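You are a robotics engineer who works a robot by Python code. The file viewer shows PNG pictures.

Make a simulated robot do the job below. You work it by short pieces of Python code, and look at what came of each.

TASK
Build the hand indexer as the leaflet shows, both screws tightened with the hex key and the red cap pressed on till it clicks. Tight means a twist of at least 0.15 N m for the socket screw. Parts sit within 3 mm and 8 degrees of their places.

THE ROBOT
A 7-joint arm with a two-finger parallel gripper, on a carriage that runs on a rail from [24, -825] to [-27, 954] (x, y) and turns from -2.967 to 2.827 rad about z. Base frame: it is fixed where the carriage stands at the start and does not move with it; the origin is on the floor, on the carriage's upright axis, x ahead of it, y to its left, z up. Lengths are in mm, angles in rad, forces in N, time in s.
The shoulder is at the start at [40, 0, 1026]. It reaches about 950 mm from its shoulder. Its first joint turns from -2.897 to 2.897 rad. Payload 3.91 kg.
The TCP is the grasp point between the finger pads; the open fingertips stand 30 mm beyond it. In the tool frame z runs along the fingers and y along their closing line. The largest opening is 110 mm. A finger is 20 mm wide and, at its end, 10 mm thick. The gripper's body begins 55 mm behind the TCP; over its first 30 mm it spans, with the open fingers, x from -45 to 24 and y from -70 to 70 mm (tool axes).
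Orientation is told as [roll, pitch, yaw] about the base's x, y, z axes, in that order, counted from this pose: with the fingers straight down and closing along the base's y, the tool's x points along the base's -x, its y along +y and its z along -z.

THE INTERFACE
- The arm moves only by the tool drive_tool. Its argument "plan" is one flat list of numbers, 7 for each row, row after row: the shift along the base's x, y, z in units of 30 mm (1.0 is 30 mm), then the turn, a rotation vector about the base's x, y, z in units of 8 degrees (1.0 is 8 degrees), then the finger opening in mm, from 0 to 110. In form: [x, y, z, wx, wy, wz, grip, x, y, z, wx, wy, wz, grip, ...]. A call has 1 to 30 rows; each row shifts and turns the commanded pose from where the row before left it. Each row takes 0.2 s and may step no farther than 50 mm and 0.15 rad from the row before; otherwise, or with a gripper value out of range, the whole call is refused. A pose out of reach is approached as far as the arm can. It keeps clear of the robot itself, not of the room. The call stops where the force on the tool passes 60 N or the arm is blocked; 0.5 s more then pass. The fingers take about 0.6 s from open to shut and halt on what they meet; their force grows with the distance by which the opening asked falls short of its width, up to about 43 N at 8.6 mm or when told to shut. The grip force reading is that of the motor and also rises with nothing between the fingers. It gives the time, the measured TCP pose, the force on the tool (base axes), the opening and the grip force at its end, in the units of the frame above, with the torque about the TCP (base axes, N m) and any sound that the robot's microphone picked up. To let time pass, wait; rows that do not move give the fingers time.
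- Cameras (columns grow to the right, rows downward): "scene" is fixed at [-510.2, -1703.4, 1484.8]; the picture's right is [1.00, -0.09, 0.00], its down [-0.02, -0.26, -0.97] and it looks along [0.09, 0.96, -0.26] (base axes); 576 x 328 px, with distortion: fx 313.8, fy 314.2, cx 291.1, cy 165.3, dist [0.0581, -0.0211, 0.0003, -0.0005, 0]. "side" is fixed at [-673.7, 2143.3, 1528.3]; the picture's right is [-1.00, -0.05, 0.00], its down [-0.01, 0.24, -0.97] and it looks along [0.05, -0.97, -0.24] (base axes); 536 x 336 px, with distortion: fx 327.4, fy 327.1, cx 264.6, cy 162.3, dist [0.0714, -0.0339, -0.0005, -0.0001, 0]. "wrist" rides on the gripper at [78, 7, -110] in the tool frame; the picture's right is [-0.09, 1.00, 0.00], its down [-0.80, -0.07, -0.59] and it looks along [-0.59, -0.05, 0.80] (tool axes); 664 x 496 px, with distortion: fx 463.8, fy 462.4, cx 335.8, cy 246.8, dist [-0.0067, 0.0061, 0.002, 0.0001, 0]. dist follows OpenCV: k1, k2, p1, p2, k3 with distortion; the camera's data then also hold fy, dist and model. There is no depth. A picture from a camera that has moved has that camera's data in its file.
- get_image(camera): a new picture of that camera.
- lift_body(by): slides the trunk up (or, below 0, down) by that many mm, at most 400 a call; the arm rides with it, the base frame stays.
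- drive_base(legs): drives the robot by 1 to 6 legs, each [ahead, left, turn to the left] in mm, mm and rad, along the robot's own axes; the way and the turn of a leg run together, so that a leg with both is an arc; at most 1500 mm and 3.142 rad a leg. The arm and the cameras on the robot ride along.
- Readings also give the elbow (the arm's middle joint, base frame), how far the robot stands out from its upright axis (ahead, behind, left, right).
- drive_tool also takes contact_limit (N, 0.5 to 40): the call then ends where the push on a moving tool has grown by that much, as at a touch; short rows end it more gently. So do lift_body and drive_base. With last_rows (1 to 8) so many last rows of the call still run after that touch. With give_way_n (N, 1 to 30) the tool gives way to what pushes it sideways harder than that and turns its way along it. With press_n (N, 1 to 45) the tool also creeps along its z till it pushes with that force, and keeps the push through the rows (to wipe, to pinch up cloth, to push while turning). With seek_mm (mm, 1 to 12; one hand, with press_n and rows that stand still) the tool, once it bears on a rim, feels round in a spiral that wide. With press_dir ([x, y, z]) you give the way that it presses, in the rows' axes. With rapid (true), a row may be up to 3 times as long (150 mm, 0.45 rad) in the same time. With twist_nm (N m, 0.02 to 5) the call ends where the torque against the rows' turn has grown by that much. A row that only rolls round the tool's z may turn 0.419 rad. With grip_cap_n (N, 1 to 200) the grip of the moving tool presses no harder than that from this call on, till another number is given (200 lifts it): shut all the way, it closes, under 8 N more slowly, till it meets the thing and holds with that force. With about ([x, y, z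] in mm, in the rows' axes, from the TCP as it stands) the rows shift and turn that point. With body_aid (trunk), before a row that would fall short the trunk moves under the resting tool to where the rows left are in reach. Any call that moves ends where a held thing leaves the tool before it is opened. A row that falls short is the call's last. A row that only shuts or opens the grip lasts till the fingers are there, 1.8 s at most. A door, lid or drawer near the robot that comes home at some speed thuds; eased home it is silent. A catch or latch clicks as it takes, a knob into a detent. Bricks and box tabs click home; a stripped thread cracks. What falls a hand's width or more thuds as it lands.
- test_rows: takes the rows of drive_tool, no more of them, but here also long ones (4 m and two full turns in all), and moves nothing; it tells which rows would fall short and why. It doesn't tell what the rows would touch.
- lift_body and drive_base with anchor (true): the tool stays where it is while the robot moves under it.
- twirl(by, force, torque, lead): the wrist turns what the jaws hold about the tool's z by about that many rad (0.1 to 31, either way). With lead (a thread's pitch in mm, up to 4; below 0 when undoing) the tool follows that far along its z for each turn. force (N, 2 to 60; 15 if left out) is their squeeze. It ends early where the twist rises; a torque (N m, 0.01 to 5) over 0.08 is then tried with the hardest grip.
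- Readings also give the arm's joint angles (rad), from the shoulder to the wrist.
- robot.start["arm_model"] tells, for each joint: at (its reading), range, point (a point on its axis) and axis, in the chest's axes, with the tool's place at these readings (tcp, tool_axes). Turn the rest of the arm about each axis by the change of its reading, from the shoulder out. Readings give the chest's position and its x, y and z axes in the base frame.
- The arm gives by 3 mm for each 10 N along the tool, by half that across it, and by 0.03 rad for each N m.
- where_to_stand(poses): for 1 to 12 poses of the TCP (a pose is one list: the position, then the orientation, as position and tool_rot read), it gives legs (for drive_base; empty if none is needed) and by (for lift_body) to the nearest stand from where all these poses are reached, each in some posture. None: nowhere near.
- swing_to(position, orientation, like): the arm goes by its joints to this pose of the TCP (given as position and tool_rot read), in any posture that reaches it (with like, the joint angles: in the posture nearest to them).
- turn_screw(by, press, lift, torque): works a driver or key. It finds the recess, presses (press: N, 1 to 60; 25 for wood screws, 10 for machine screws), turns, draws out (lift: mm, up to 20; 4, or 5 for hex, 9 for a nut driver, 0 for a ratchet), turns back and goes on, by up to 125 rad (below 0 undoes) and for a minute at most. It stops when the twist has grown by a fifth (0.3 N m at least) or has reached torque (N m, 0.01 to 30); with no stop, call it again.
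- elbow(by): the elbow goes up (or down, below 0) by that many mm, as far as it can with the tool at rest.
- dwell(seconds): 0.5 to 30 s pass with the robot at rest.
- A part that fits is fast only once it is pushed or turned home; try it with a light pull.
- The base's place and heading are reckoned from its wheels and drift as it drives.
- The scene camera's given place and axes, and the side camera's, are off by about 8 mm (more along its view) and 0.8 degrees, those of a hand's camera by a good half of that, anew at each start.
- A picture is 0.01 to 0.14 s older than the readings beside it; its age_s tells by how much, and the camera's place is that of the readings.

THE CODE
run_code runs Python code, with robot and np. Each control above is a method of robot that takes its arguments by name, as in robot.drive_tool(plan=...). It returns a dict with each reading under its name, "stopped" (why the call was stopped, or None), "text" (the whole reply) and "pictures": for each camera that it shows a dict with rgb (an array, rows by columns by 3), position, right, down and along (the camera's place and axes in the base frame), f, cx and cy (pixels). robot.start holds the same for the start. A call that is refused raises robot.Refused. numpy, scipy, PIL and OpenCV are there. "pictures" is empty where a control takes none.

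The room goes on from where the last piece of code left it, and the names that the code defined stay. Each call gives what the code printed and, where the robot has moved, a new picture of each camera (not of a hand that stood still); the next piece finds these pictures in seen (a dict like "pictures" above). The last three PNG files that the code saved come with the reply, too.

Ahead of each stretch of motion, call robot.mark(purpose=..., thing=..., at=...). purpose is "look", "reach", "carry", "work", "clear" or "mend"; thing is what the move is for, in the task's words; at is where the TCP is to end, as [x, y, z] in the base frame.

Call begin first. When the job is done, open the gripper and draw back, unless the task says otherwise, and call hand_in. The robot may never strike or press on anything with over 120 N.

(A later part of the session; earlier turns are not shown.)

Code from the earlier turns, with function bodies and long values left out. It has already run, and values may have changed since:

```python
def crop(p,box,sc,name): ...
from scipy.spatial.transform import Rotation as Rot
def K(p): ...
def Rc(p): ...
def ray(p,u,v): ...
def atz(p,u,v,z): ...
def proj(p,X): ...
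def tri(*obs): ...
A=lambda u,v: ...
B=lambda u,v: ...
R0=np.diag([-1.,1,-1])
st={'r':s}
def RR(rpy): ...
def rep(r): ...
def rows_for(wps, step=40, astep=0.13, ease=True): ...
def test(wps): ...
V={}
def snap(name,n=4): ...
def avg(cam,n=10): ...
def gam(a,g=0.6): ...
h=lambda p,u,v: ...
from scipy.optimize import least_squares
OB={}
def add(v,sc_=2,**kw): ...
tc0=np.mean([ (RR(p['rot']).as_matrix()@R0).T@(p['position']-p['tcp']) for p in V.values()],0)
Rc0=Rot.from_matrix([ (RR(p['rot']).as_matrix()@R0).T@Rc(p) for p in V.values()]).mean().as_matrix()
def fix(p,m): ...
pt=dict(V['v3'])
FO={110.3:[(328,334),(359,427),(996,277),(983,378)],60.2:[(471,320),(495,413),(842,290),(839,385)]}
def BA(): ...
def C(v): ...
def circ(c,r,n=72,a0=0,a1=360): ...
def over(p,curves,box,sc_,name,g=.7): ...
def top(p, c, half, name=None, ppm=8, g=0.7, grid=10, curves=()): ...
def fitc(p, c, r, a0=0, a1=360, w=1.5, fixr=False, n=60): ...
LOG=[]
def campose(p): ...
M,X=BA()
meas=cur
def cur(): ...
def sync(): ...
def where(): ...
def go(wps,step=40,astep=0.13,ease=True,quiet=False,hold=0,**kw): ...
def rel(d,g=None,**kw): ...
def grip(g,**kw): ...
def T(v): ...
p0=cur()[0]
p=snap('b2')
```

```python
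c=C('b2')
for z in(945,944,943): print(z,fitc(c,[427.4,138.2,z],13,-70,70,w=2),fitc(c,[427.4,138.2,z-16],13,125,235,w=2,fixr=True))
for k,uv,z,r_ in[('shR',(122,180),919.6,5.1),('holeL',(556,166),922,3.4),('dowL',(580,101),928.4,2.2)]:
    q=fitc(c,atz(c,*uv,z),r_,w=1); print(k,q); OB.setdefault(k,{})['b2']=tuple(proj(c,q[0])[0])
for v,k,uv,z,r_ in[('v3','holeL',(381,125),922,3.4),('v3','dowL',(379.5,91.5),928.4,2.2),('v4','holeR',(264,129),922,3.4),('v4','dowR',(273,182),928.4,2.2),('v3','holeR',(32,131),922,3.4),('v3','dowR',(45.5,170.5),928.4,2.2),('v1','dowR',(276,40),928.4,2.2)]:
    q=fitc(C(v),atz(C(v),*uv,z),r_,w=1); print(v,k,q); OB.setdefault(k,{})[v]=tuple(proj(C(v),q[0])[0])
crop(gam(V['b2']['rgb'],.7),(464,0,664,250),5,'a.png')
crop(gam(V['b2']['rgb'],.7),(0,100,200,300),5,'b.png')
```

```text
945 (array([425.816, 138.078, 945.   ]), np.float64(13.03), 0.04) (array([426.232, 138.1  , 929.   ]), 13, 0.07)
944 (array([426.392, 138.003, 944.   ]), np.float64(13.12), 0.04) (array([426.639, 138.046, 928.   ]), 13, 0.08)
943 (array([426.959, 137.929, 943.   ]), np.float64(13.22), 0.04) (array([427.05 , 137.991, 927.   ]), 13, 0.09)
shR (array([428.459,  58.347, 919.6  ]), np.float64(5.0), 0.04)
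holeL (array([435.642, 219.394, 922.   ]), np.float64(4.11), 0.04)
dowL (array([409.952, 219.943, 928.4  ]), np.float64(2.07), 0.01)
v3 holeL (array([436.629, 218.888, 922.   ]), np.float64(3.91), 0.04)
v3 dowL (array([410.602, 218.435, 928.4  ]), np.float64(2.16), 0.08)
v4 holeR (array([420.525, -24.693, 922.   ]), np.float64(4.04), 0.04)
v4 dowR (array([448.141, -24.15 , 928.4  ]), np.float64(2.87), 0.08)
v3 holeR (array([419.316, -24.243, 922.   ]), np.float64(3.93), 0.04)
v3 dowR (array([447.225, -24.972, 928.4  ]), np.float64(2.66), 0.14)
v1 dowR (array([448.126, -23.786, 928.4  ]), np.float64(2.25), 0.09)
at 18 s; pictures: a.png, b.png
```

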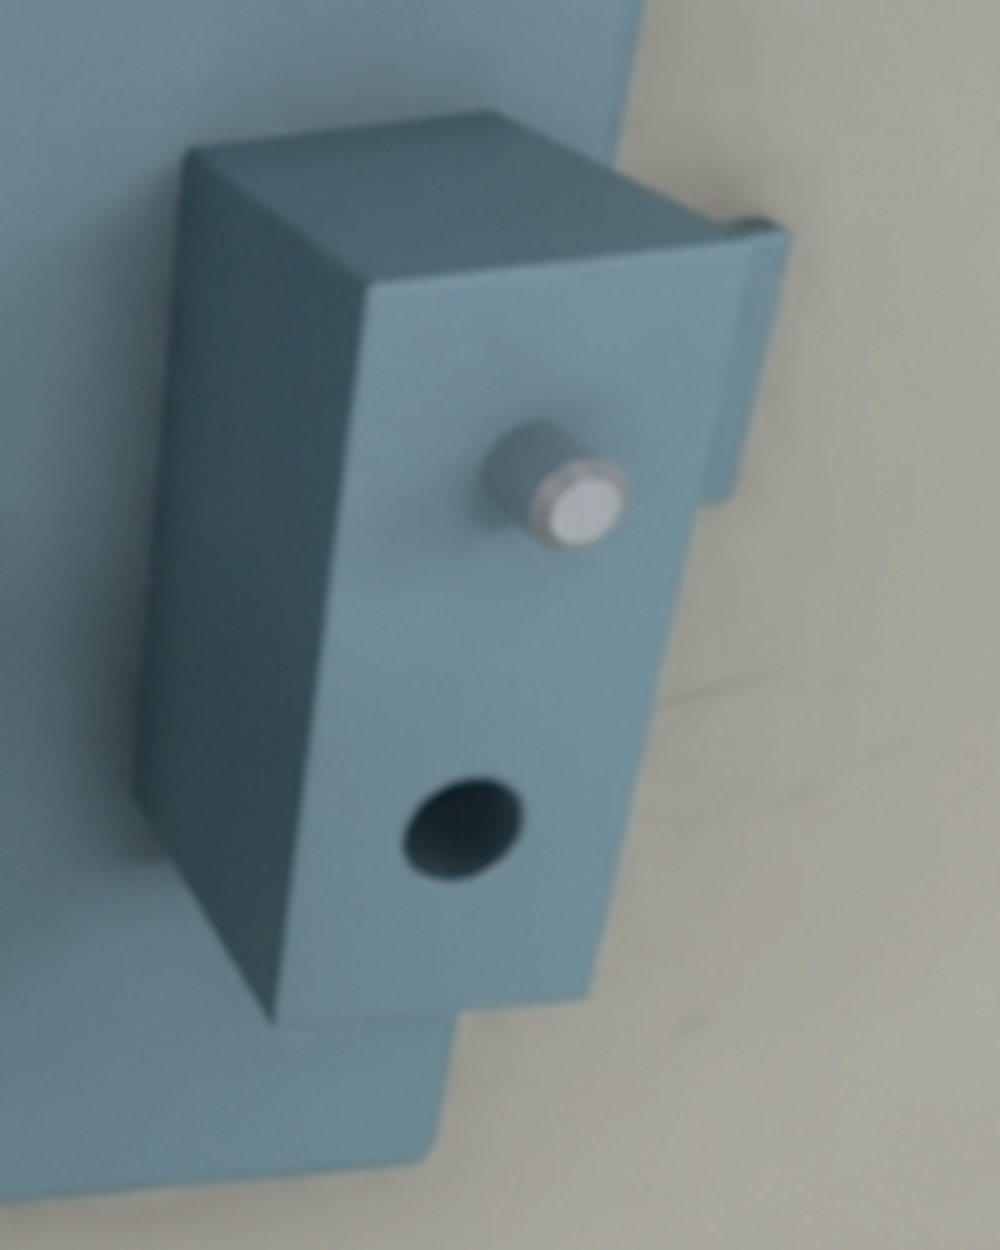

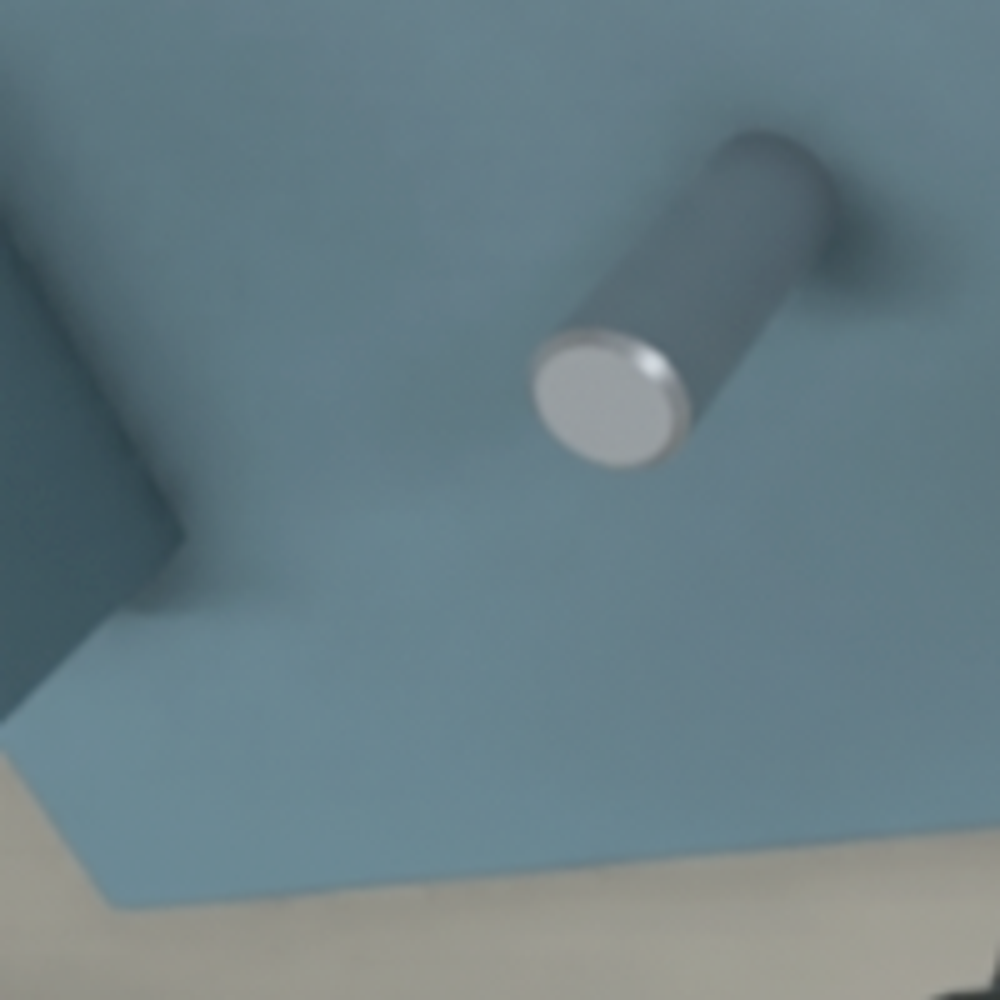

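```python
def addc(v,org,sc_,**kw):
    for k,(u,w) in kw.items(): OB.setdefault(k,{})[v]=((u+.5)/sc_-.5+org[0],(w+.5)/sc_-.5+org[1])
addc('b2',(464,0),5,Ltni=(369,286),Ltfi=(275,1027),Ltfo=(590,996),Lbni=(188,150),Lbno=(495,110),bc2=(432,1160))
addc('b2',(0,100),5,bc1=(112,910))
add('v4',Rtno=(471,204),Rtni=(563,193),Rtfi=(599,384),Rbno=(496,156),Rbni=(577,147))
add('v3',Ltni=(720,138),Ltno=(791,131),Lbni=(715,107),Lbno=(780,101),Rtno=(15,222),Rtni=(76,215),Rtfo=(88,363))
def model(b):
    x,y,th,s_,a,bb,c,d,e,f,g,h_,i,zb,zs,zp,zd=b
    P=dict(shL=(0,s_,zs),shR=(0,-s_,zs),holeL=(a,bb,zp),holeR=(-a,-bb,zp),dowL=(-c,d,zd),dowR=(c,-d,zd),bc1=(e,-f,zb),bc2=(e,f,zb),bc3=(-e,-f,zb),bc4=(-e,f,zb))
    for S,sg in(('L',1),('R',-1)):
        for t,z in(('t',zp),('b',zb)):
            for n,gx in(('n',-g),('f',g)):
                for o,hy in(('i',h_),('o',i)): P[S+t+n+o]=(gx,sg*hy,z)
    Rz=Rot.from_euler('z',th); return {k:Rz.apply(v)+(x,y,0) for k,v in P.items()}
bm=np.array([428,97,.027,40,11,122,15,122,74,144,27,110,134,878,919.6,922,928.4])
def BA2():
    mk=model(bm); ks=[k for k in OB if len(OB[k])>1 and k not in mk]; vs=sorted({v for k in OB for v in OB[k]})
    x0=np.r_[M,0,0,bm,np.concatenate([tri(*[(C(v),*uv) for v,uv in OB[k].items()])[0] for k in ks]),np.zeros(6*len(vs))]
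    n=25+3*len(ks)
    def f(x):
        P=model(x[8:25]); P.update({k:x[25+3*i:28+3*i] for i,k in enumerate(ks)})
        r=[x[:3]/4*.5,x[3:6]/.008*.5,x[6:8]*.5]
        e=x[n:].reshape(-1,6); r+=[(e[:,:3]/1.*.5).ravel(),(e[:,3:]/.002*.5).ravel()]
        for g,uv in FO.items():
            a=10+x[6];b=g/2+x[7]
            r.append((proj(fix(pt,x[:6]),[[a,-b,30],[-a,-b,30],[a,b,30],[-a,b,30]])-((np.array(uv)+.5)/2-.5)).ravel()*.6)
        for j,v in enumerate(vs):
            kk=[k for k in OB if v in OB[k] and k in P]
            if not kk: continue
            w=np.array([2. if k[:2] in('sh','ho') else 1 for k in kk])[:,None]
            r.append((w*(proj(fix(V[v],x[:6]+e[j]),[P[k] for k in kk])-[OB[k][v] for k in kk])).ravel())
        return np.concatenate(r)
    o=least_squares(f,x0,x_scale='jac',loss='soft_l1',f_scale=.7)
    print('m',o.x[:3],np.degrees(o.x[3:6]),o.x[6:8],'rms',np.sqrt(np.mean(o.fun**2)))
    e=o.x[n:].reshape(-1,6)
    for v,q in zip(vs,e): print(v,R0@q[:3],R0@Rc0@q[3:]*1000)
    X=model(o.x[8:25]); X.update({k:o.x[25+3*i:28+3*i] for i,k in enumerate(ks)})
    return o.x[:6],o.x[8:25],X,dict(zip(vs,e))
M,bm,X,E=BA2(); print(bm); print({k:X[k] for k in('shL','shR','holeL','holeR','blue','red')})
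def CE(v): return fix(V[v],M+E[v])
c=CE('b2')
for z in(946,945,944): print(z,fitc(c,[427.4,138.2,z],13,-70,70,w=2),fitc(c,[427.4,138.2,z-16],13,125,235,w=2,fixr=True))
over(c,[circ([*X['shL'][:2],z],6,24) for z in(bm[13],900)],(270,80,400,180),8,'a.png')
```

```text
m [-3.122  3.352 -2.958] [-0.039 -0.265  0.002] [-0.705  0.717] rms 0.30942688714152855
b1 [ 0.347 -0.166  0.23 ] [-0.097 -0.251 -0.028]
b2 [ 0.277 -0.432 -0.071] [-0.819 -0.204 -0.428]
v0 [0.65  0.042 0.137] [ 0.302 -1.166 -0.709]
v1 [-0.122 -0.089 -0.395] [-0.424  0.333  1.311]
v2 [ 0.461 -0.051 -0.089] [ 0.004 -0.683  0.315]
v3 [0.217 0.674 0.109] [-0.609  0.401  0.109]
v4 [-1.092 -0.089  0.176] [0.5   0.898 0.372]
v5 [-1.175  0.132 -0.334] [ 0.202  0.941 -0.136]
[427.608  97.263   0.028  39.906  12.007 121.89   14.864 121.817  72.638
 143.205  27.56  110.119 133.482 879.947 919.661 921.173 930.265]
{'shL': array([426.488, 137.154, 919.661]), 'shR': array([428.729,  57.373, 919.661]), 'holeL': array([436.187, 219.443, 921.173]), 'holeR': array([419.029, -24.916, 921.173]), 'blue': array([ 463.991, -257.388,  875.047]), 'red': array([ 448.004, -190.234,  869.608])}
946 (array([425.557, 137.602, 946.   ]), np.float64(13.0), 0.05) (array([426.037, 137.606, 930.   ]), 13, 0.08)
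945 (array([426.112, 137.522, 945.   ]), np.float64(13.1), 0.05) (array([426.435, 137.546, 929.   ]), 13, 0.08)
944 (array([426.678, 137.446, 944.   ]), np.float64(13.2), 0.04) (array([426.845, 137.484, 928.   ]), 13, 0.09)
at 18 s; pictures: a.png
```

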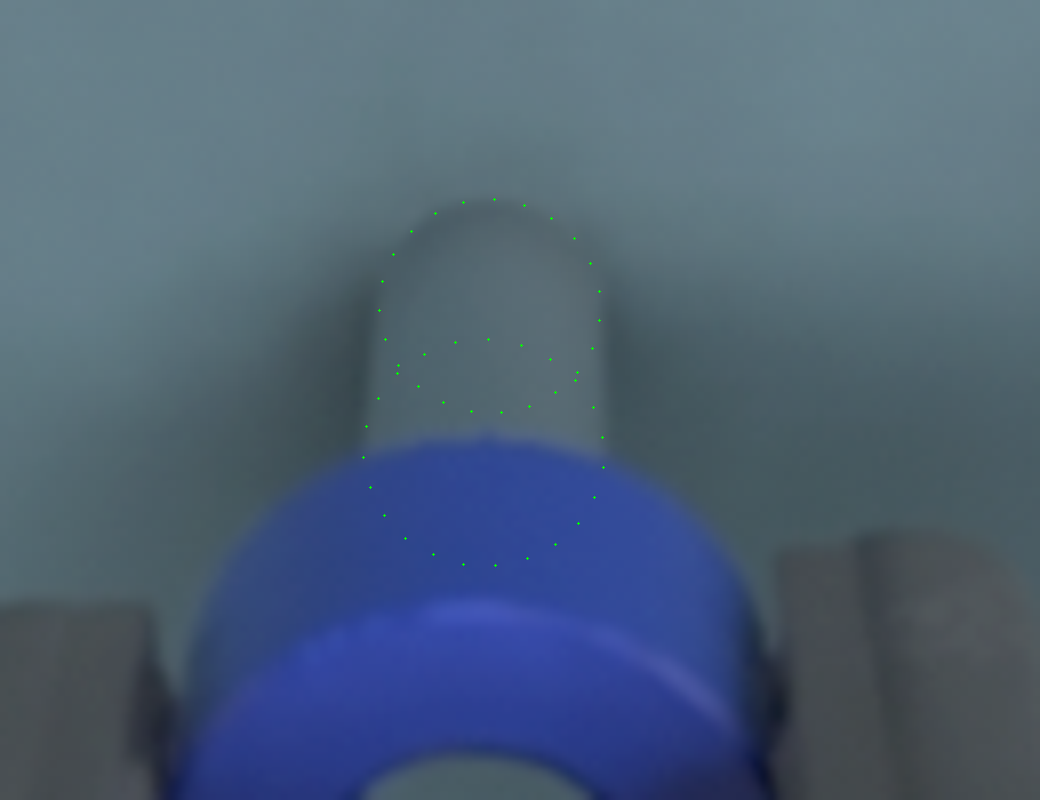

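```python
p0=cur()[0]
go([(p0+(0.6,-0.4,-6),None,None),(p0+(0.6,-0.4,-51),None,None)],step=8,ease=False,contact_limit=6)
p=snap('b3'); crop(gam(p['rgb'],.7),(170,20,490,260),4,'a.png')
```

```text
{'time': 19.2, 'position': [428.3, 137.5, 950.5], 'tool_rot': [-0.001, 0.008, -0.002], 'force': [-2.3, 0.0, -0.4], 'ft_torque': [-0.04, 0.07, -0.02], 'finger_gap': 24.5, 'grasp_force': 19.3, 'stopped': "stopped in row 3: the force on the tool changed by as much as was asked; the commanded pose now lies on the row's line, as far along as the tool got"} J [0.25, 0.318, 0.675, 2.103, -0.272, 0.812, 0.593]
    ["joints allow a turn about the tool's z of: [2.618, -4.363]", "stopped in row 3: the force on the tool changed by as much as was asked; the commanded pose now lies on the row's line, as far along as the tool got"]
   meas [428.9 137.1 950.5] [-0.001  0.006 -0.002] cmd [428.6 137.3 950.5] [-0.001  0.007 -0.002]
at 19 s; pictures: scene, wrist, side, a.png
```

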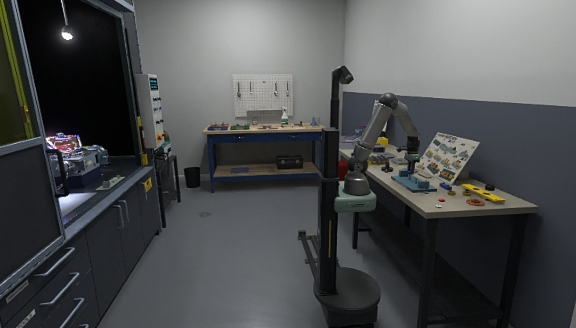

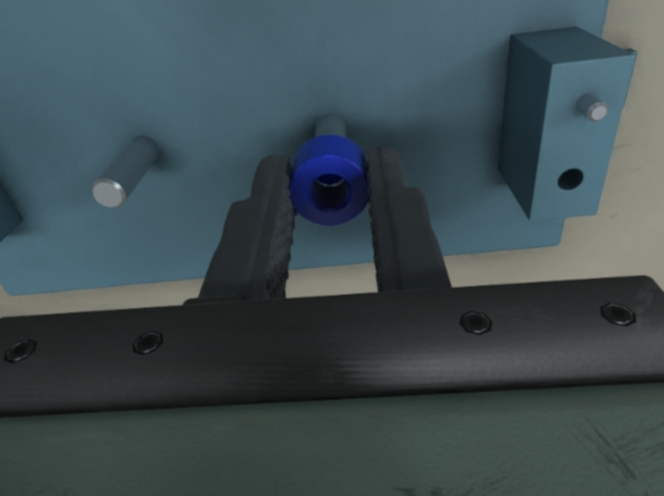

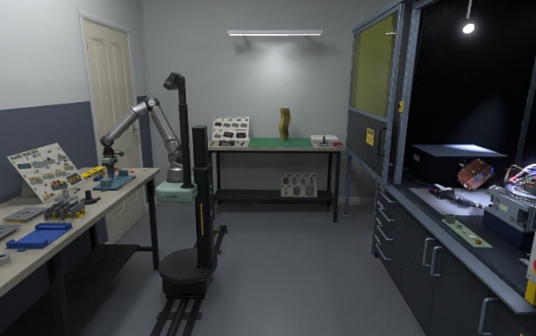

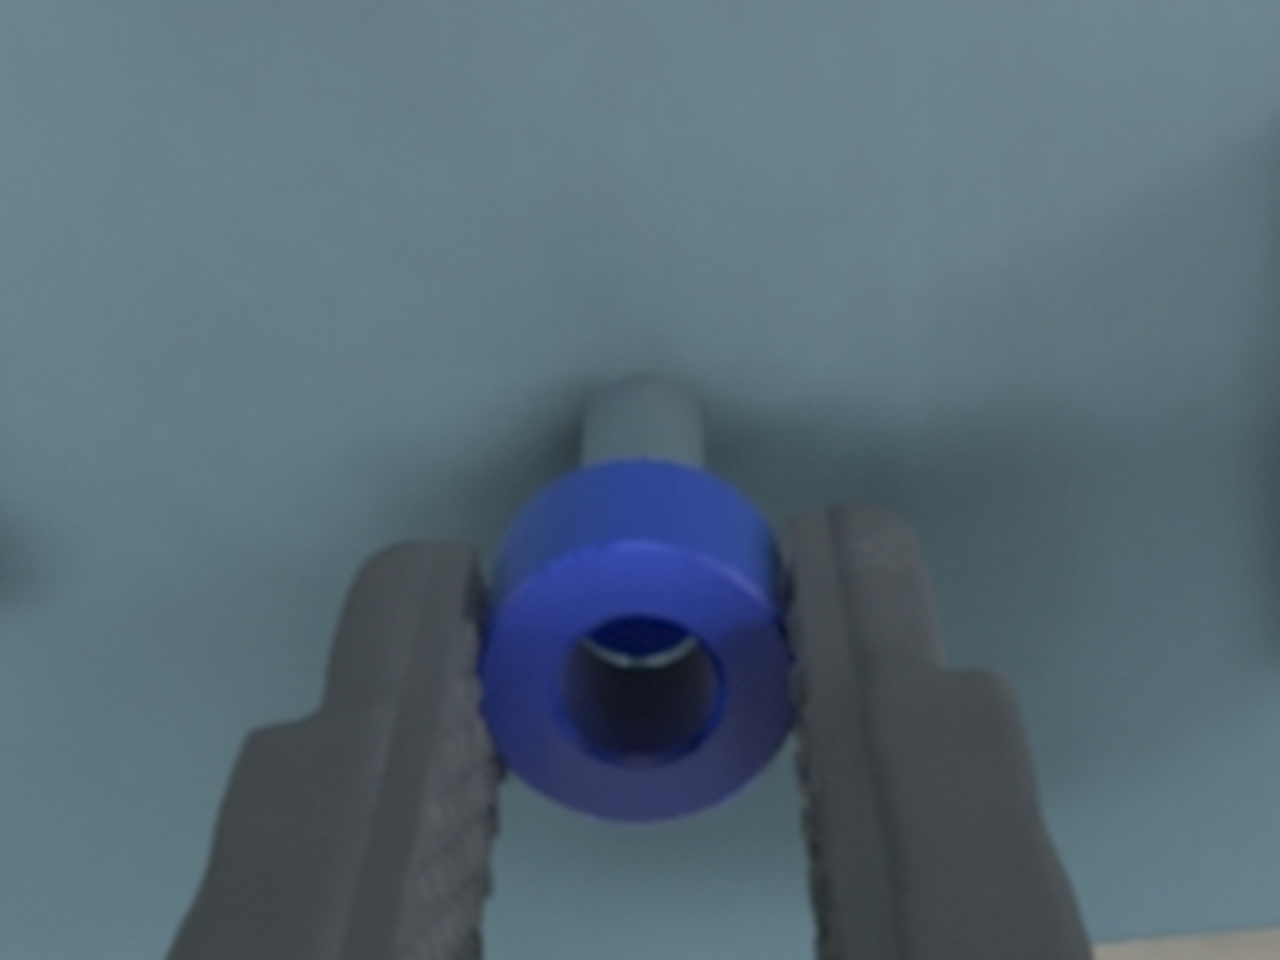

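```python
RAD=dict(shL=5.,shR=5.,holeL=4.05,holeR=4.05,dowL=2.05,dowR=2.05)
def loc(v,ks,pts={},w=2.):
    e=np.zeros(6); obs=dict(pts)
    for it in range(2):
        c=fix(V[v],M+e)
        for k in ks:
            q=fitc(c,X[k],RAD[k],w=w if it==0 else .6); obs[k]=proj(c,q[0])[0]
            if it: print('  ',k,q[1:],end='')
        kk=list(obs)
        f=lambda e:np.r_[e[:3]/1.*.25,e[3:]/.002*.25,(proj(fix(V[v],M+e),[X[k] for k in kk])-[obs[k] for k in kk]).ravel()]
        o=least_squares(f,e,x_scale='jac',loss='soft_l1',f_scale=.5); e=o.x
    E[v]=e; print('\n',v,'shift',R0@e[:3],R0@Rc0@e[3:]*1000,'res',o.fun[6:].round(1)); return CE(v)
c=loc('b3',['shR','holeL']); print(fitc(c,[427,137.2,933.6],13,-70,70,w=2))
p0=cur()[0]
go([(p0+(-0.6,0,-1),None,None),(p0+(-0.6,0,-40),None,None)],step=8,ease=False,contact_limit=10)
p=snap('b4'); crop(gam(p['rgb'],.7),(170,20,490,260),4,'a.png')
```

```text
shR (np.float64(5.02), 0.03)   holeL (np.float64(4.14), 0.03)
 b3 shift [-0.259  0.273  0.189] [-0.016  0.089  0.442] res [-0.  0.  0. -0.]
(array([426.561, 137.392, 933.6  ]), np.float64(13.12), 0.04)
{'time': 21.4, 'position': [426.7, 137.9, 911.9], 'tool_rot': [-0.003, 0.0, -0.003], 'force': [1.2, -4.4, 3.7], 'ft_torque': [-0.04, 0.01, 0.03], 'finger_gap': 24.5, 'grasp_force': 18.8, 'stopped': None} J [0.195, 0.387, 0.623, 2.14, -0.347, 0.714, 0.661]
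    ["joints allow a turn about the tool's z of: [3.665, -4.363]"]
   meas [427.3 137.9 912.8] [-0.003 -0.001 -0.002] cmd [428.  137.3 910.5] [-0.001  0.007 -0.002]
at 21 s; pictures: scene, wrist, side, a.png
```

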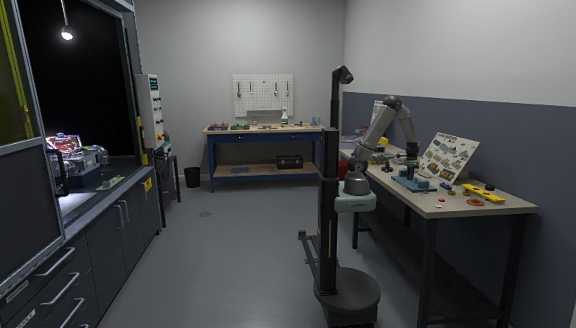

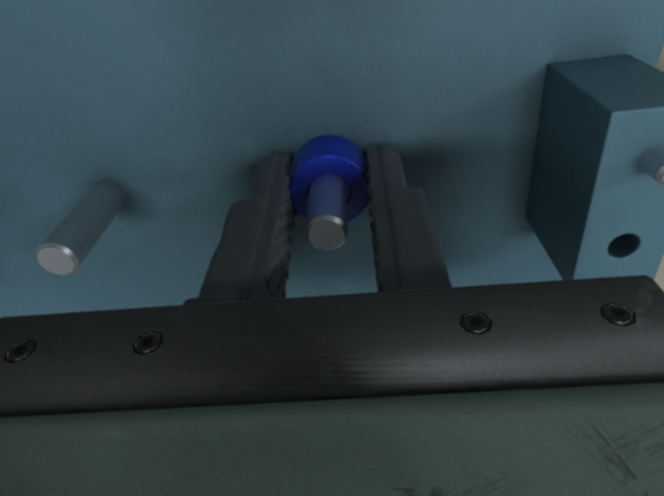

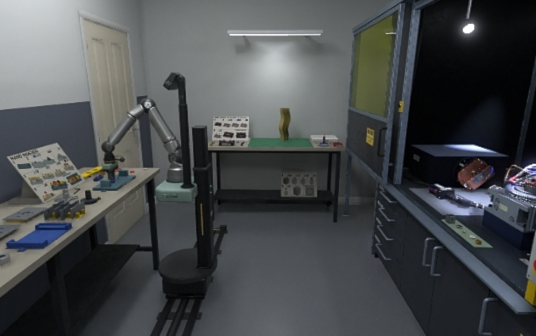

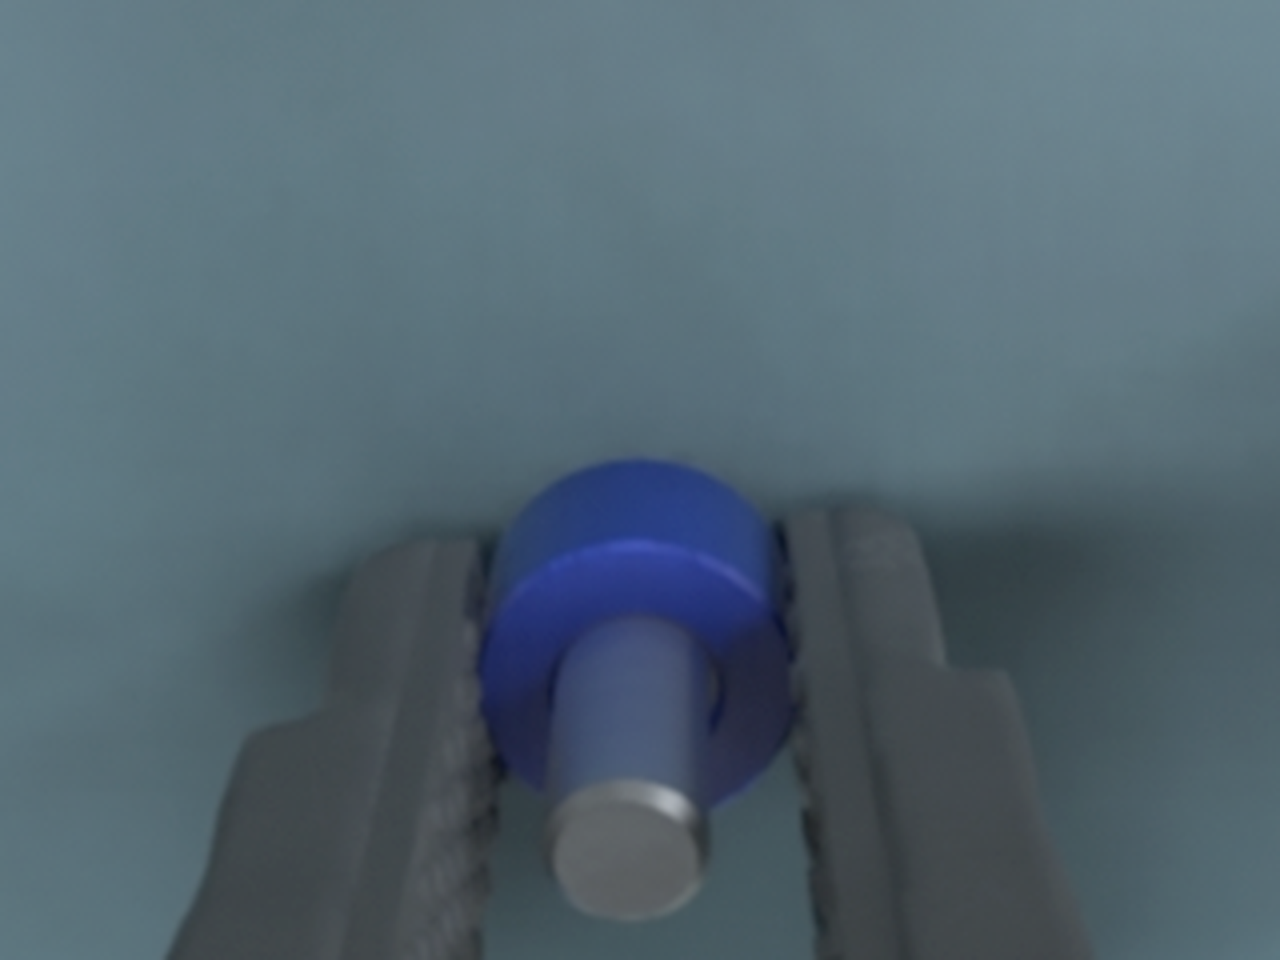

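```python
c=loc('b4',['shR','holeL','shL']); print(fitc(c,[426.5,137.2,880],13,125,235,w=2,fixr=True))
for v in('b3','b4'):
    for k in ['shR','holeL']+(['shL'] if v=='b4' else []): OB[k][v]=tuple(proj(CE(v),fitc(CE(v),X[k],RAD[k],w=.6)[0])[0])
st['cmd']=(np.array([427.7,136.8,910.8]),RR((0,0,0)))
def go(wps,step=40,astep=0.13,ease=True,quiet=False,hold=0,**kw):
    rows,g=rows_for(wps,step,astep,ease); rows+=[[0,0,0,0,0,0,g]]*hold
    p,R=cur(); path=[(p,R)]
    for row in rows:
        for j in range(10):
            p=p+np.array(row[:3])*3; R=Rot.from_rotvec(np.radians(np.array(row[3:6])*.8))*R; path.append((p,R))
    for i in range(0,len(rows),30):
        r=robot.drive_tool(plan=[float(x) for row in rows[i:i+30] for x in row],**kw); st['r']=r
        if r['stopped']: break
    st['g']=g; st['cmd']=path[-1]
    if r['stopped'] or 'press_n' in kw or 'give_way_n' in kw:
        sync()
        if r['stopped'] and "row's line" in r['stopped']:
            m,Q=cur(); st['cmd']=min(path,key=lambda a:np.linalg.norm(a[0]-m)+100*(a[1]*Q.inv()).magnitude())
    if not quiet: rep(r); where()
    return r
def rep(r):
    print('t',r['time'],'pos',r['position'],r['tool_rot'],'F',r['force'],'T',r['ft_torque'],'gap',r['finger_gap'],r['grasp_force'],'J',r.get('joint angles'))
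    extra=[l for l in r['text'].split('\n') if l.split(':')[0] not in('time','position','tool_rot','force','ft_torque','finger_gap','grasp_force','joint angles','elbow','trunk travel left (down, up)','robot x, y, heading','stands out','chest position','chest axes',"joints allow a turn about the tool's z of")]
    if extra: print('   ',extra)
wq=fitc(C('v0'),atz(C('v0'),361,35.5,867),13,w=2);print(wq); w_=wq[0]
robot.mark(purpose='clear',thing='blue spacer',at=[428,137,975])
grip(42)
robot.mark(purpose='reach',thing='white spacer',at=[w_[0],w_[1],891])
go([((427.7,136.8,955),None,None),((422,90,985),None,None),((392,-200,975),None,None),((w_[0],w_[1],935),None,None),((w_[0],w_[1],905),None,None)])
p=snap('w1'); crop(gam(p['rgb'],.7),(170,20,490,260),4,'a.png')
c=C('w1')
for z in(865,867,869): print(z,fitc(c,[*w_[:2],z],13,-70,70,w=3),fitc(c,[*w_[:2],z-8],13,125,235,w=2,fixr=True))
```

```text
shR (np.float64(5.01), 0.03)   holeL (np.float64(4.17), 0.03)   shL (np.float64(5.11), 0.09)
 b4 shift [ 0.486 -0.651  0.121] [ 1.931 -0.511  0.778] res [ 0.1  0.1  0.1  0.2 -0.2 -0.3]
(array([426.506, 137.52 , 880.   ]), 13, 0.04)
(array([ 382.625, -271.673,  867.   ]), np.float64(12.98), 0.05)
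t 22.4 pos [426.9, 137.9, 911.9] [-0.002, 0.002, -0.003] F [1.2, -0.2, 0.1] T [-0.02, 0.0, -0.02] gap 42.4 0.1 J [0.197, 0.387, 0.625, 2.14, -0.344, 0.716, 0.656]
    ['mean force: [0.15, -0.63, 0.21]']
   meas [427.4 137.9 912.8] [-0.002  0.001 -0.001] cmd [427.7 136.8 910.8] [0. 0. 0.]
t 26.4 pos [382.7, -272.0, 905.1] [-0.001, 0.005, -0.002] F [0.0, 0.0, -0.9] T [0.01, 0.01, 0.02] gap 42.4 0.0 J [0.949, 0.407, 0.328, 2.065, -0.199, 0.7, -0.492]
   meas [ 380.9 -270.3  905.4] [0.003 0.002 0.   ] cmd [ 382.6 -271.7  905. ] [0. 0. 0.]
865 (array([ 384.243, -270.161,  865.   ]), np.float64(12.94), 0.06) (array([ 383.243, -271.405,  857.   ]), 13, 0.27)
867 (array([ 383.22 , -270.043,  867.   ]), np.float64(12.77), 0.05) (array([ 382.459, -271.221,  859.   ]), 13, 0.27)
869 (array([ 382.203, -269.924,  869.   ]), np.float64(12.6), 0.06) (array([ 381.662, -271.15 ,  861.   ]), 13, 0.24)
at 26 s; pictures: scene, wrist, side, a.png
```

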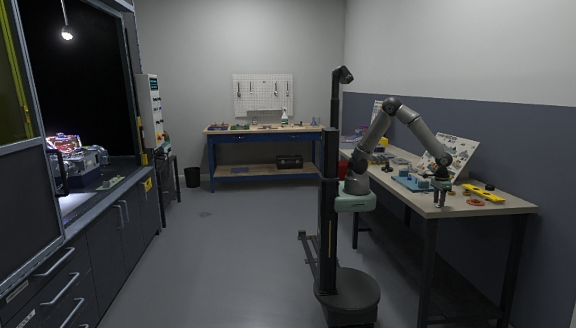

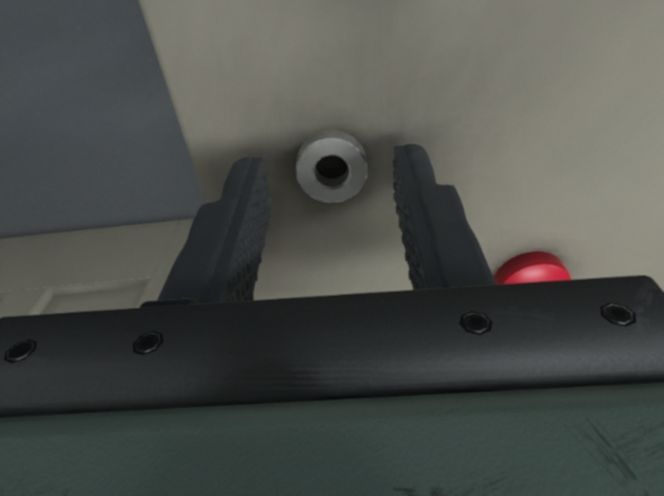

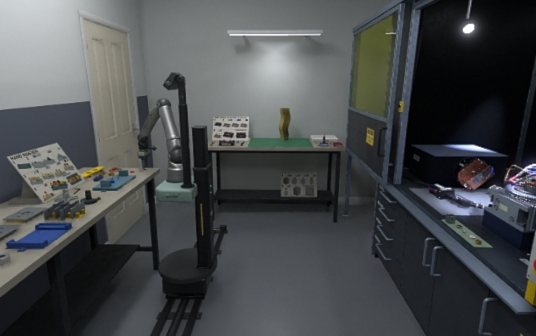

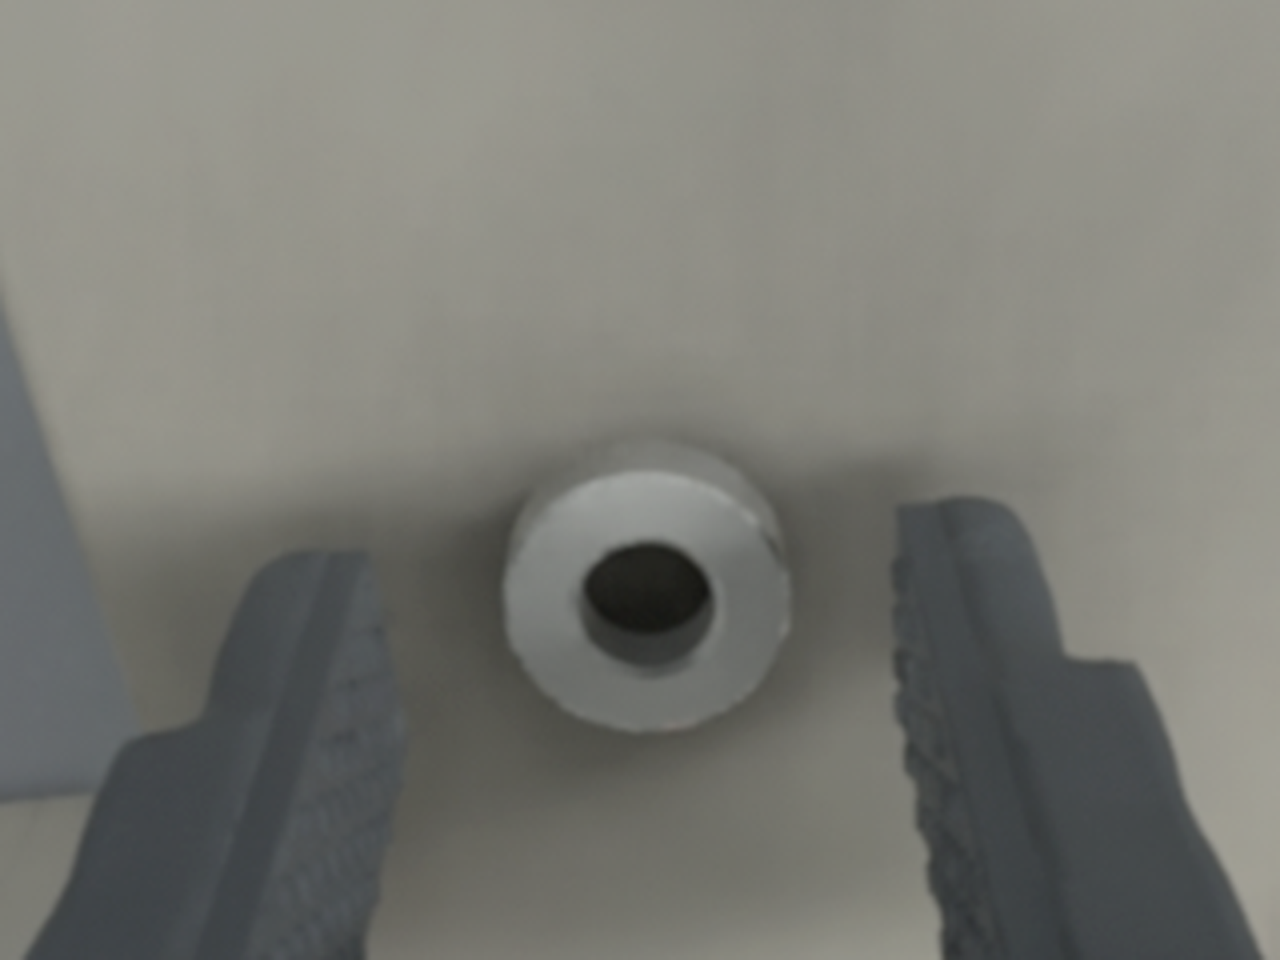

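```python
rel((1.8,0.2,-14),36,step=8,contact_limit=5); grip(20)
p=snap('w2')
robot.mark(purpose='carry',thing='white spacer',at=[429,57,911])
p0=cur()[0]
go([(p0+(0,0,45),None,None),((395,-190,980),None,None),((423,15,982),None,None),((428.7,57.2,960),None,None)])
p=snap('w3'); crop(gam(p['rgb'],.7),(170,20,490,260),4,'a.png')
c=loc('w3',['shL','holeR'])
for z in(936,937,938): print(z,fitc(c,[428.7,57.2,z],13,-70,70,w=3),fitc(c,[428.7,57.2,z-8],13,125,235,w=1,fixr=True))
print(X['shR'])
```

```text
t 27.7 pos [383.6, -271.1, 891.3] [-0.001, 0.005, 0.0] F [-0.8, 0.3, -0.1] T [0.02, 0.01, -0.03] gap 35.7 0.1 J [0.932, 0.438, 0.316, 2.066, -0.215, 0.668, -0.475]
   meas [ 383.8 -270.1  890.8] [ 0.     0.001 -0.001] cmd [ 384.4 -271.5  891. ] [0. 0. 0.]
t 28.4 pos [383.6, -271.1, 891.3] [-0.001, 0.005, 0.0] F [0.4, -0.9, 0.2] T [-0.01, -0.04, -0.01] gap 24.6 21.8 J [0.932, 0.438, 0.316, 2.066, -0.215, 0.668, -0.475]
    ['mean force: [-0.33, -0.24, -0.25]']
   meas [ 383.8 -270.2  890.7] [ 0.     0.001 -0.001] cmd [ 384.4 -271.5  891. ] [0. 0. 0.]
t 31.8 pos [428.9, 56.6, 961.7] [-0.001, 0.005, 0.0] F [-1.0, -0.4, -0.9] T [0.02, 0.01, 0.0] gap 24.6 20.8 J [0.438, 0.236, 0.649, 2.152, -0.195, 0.81, 0.335]
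   meas [430.1  57.3 963.4] [-0.     0.001 -0.001] cmd [428.7  57.2 960. ] [0. 0. 0.]
   shL (np.float64(5.02), 0.03)   holeR (np.float64(4.14), 0.03)
 w3 shift [-0.741  0.558 -0.875] [ 0.597  0.648 -0.168] res [-0.  0.  0. -0.]
936 (array([429.032,  58.048, 936.   ]), np.float64(13.81), 0.11) (array([429.715,  57.728, 928.   ]), 13, 0.04)
937 (array([428.557,  58.113, 937.   ]), np.float64(13.66), 0.12) (array([429.306,  57.791, 929.   ]), 13, 0.04)
938 (array([428.006,  58.169, 938.   ]), np.float64(13.57), 0.11) (array([428.896,  57.849, 930.   ]), 13, 0.04)
[428.729  57.373 919.661]
at 32 s; pictures: scene, wrist, side, a.png
```

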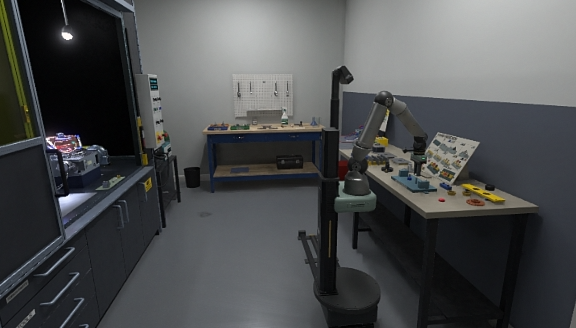

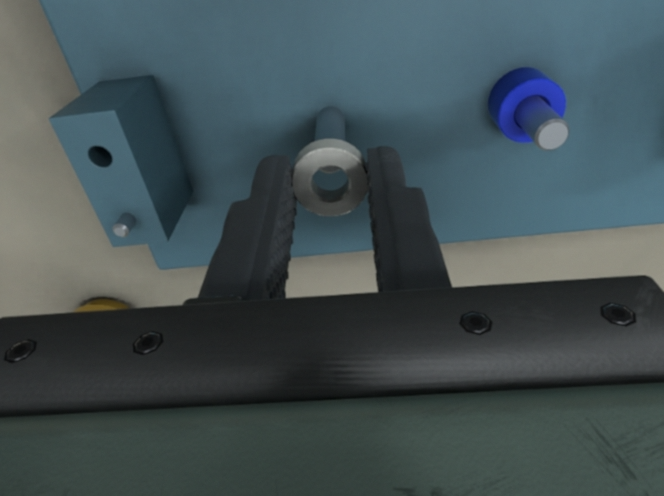

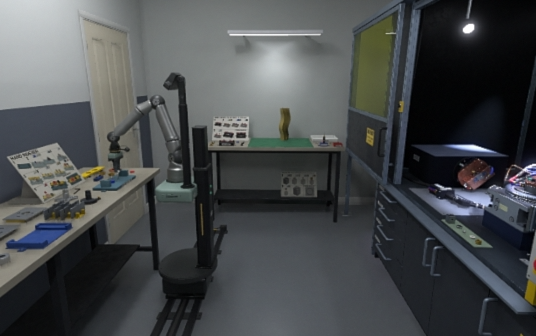

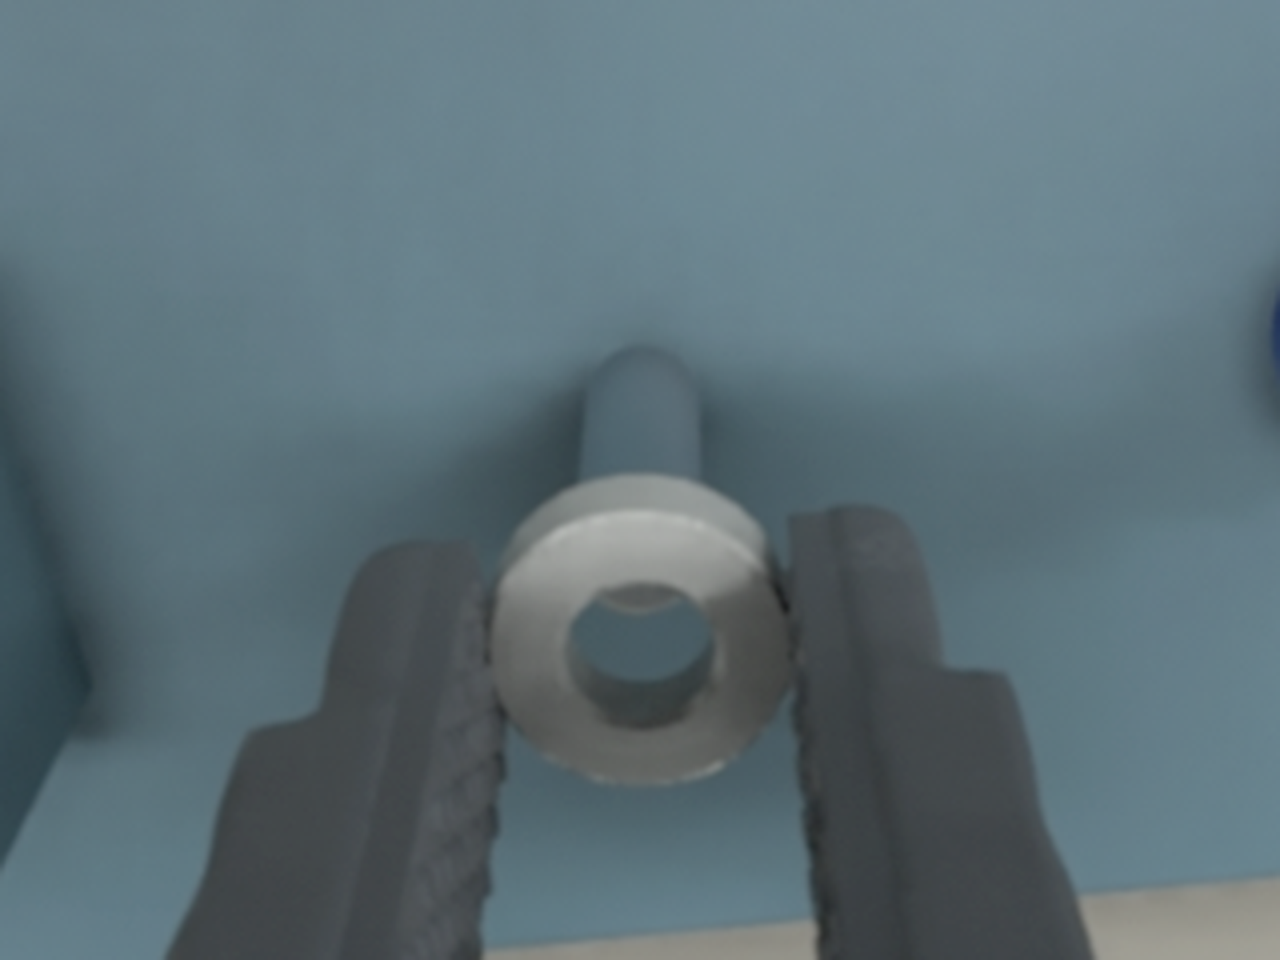

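```python
p0=cur()[0]
go([(p0+(0.1,-0.6,-6),None,None),(p0+(0.1,-0.8,-51),None,None)],step=8,ease=False,contact_limit=10)
p=snap('w4'); crop(gam(p['rgb'],.7),(170,20,490,260),3,'a.png')
```

```text
t 34.6 pos [430.1, 58.5, 909.9] [-0.001, 0.005, 0.0] F [0.9, 0.1, 0.9] T [-0.02, 0.01, 0.01] gap 24.6 20.9 J [0.37, 0.342, 0.586, 2.197, -0.3, 0.681, 0.426]
    ["stopped in row 7: the force on the tool changed by as much as was asked; the commanded pose now lies on the row's line, as far along as the tool got"]
   meas [430.3  58.  911.8] [ 0.001  0.001 -0.001] cmd [428.8  56.4 911.2] [0. 0. 0.]
at 35 s; pictures: scene, wrist, side, a.png
```

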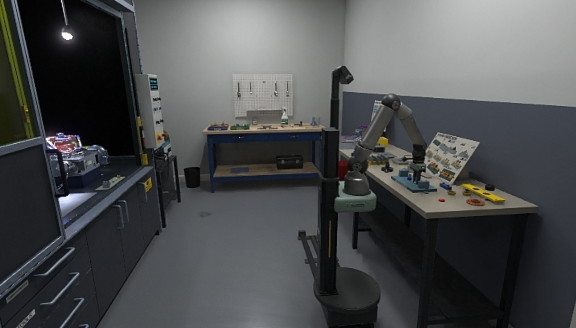

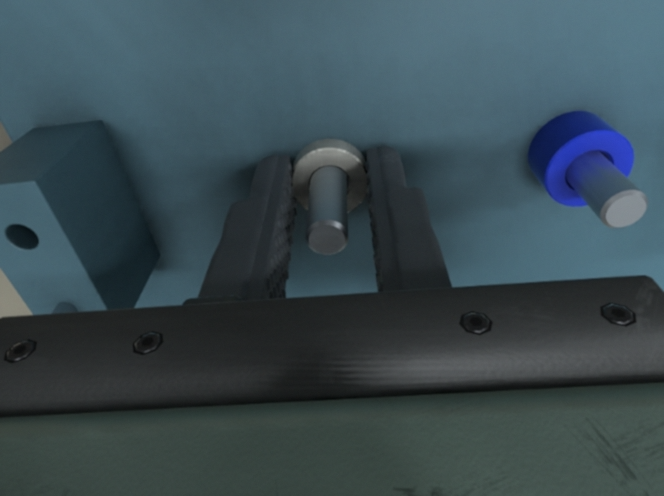

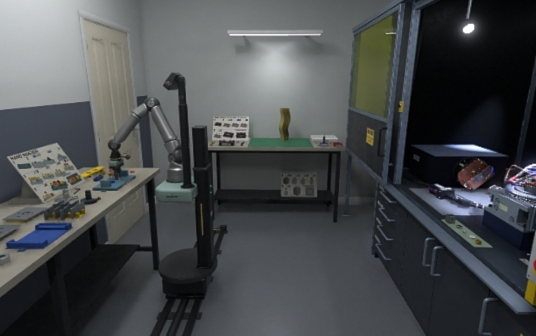

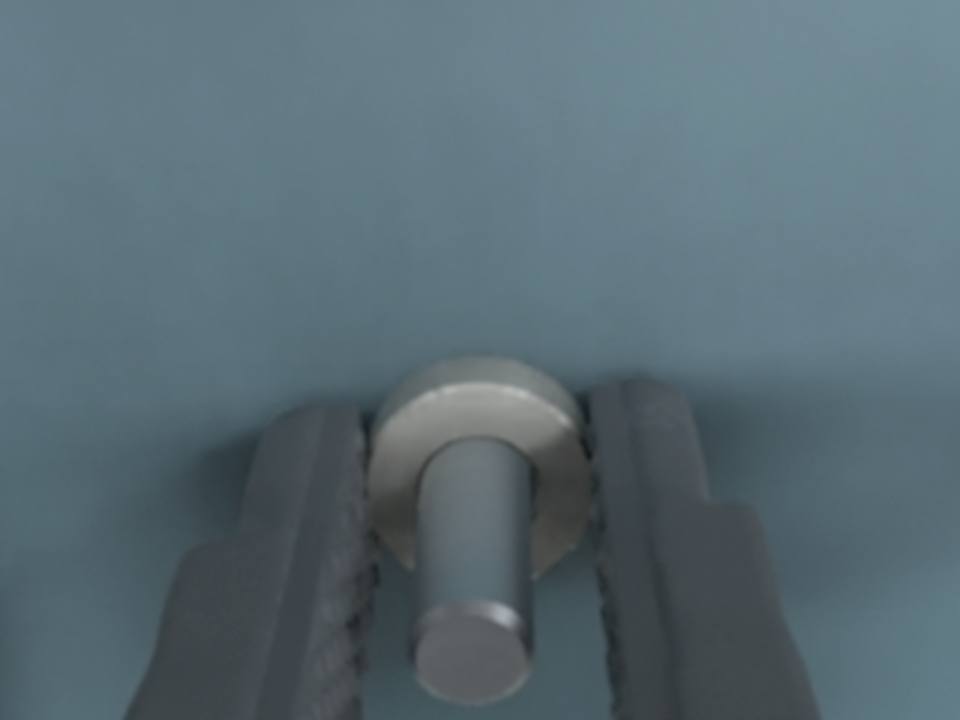

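```python
robot.mark(purpose='clear',thing='white spacer',at=[429,57,960])
grip(46)
robot.mark(purpose='reach',thing='black drive wheel',at=[395,430,925])
go([((428.8,56.4,955),None,None),((424,100,990),None,60),((385,410,1020),None,60)])
p=snap('d1'); crop(gam(p['rgb'],.6),(0,0,664,330),2,'a.png')
```

```text
t 35.2 pos [430.1, 58.6, 909.8] [-0.001, 0.005, 0.0] F [-0.6, -0.3, 0.0] T [0.02, 0.0, 0.04] gap 45.5 0.1 J [0.37, 0.342, 0.586, 2.197, -0.3, 0.679, 0.426]
    ['mean force: [-0.26, -0.6, -0.06]']
   meas [430.3  58.1 911.9] [ 0.001  0.001 -0.001] cmd [428.8  56.4 911.2] [0. 0. 0.]
t 38.5 pos [385.8, 408.3, 1018.7] [-0.003, 0.005, -0.002] F [0.0, -0.2, -0.3] T [-0.02, 0.0, -0.01] gap 59.6 0.0 J [-0.361, 0.534, 0.712, 1.595, -0.374, 1.154, 1.159]
   meas [ 385.3  408.6 1019.8] [-0.001  0.001 -0.001] cmd [ 385.  410. 1020.] [0. 0. 0.]
at 39 s; pictures: scene, wrist, side, a.png
```

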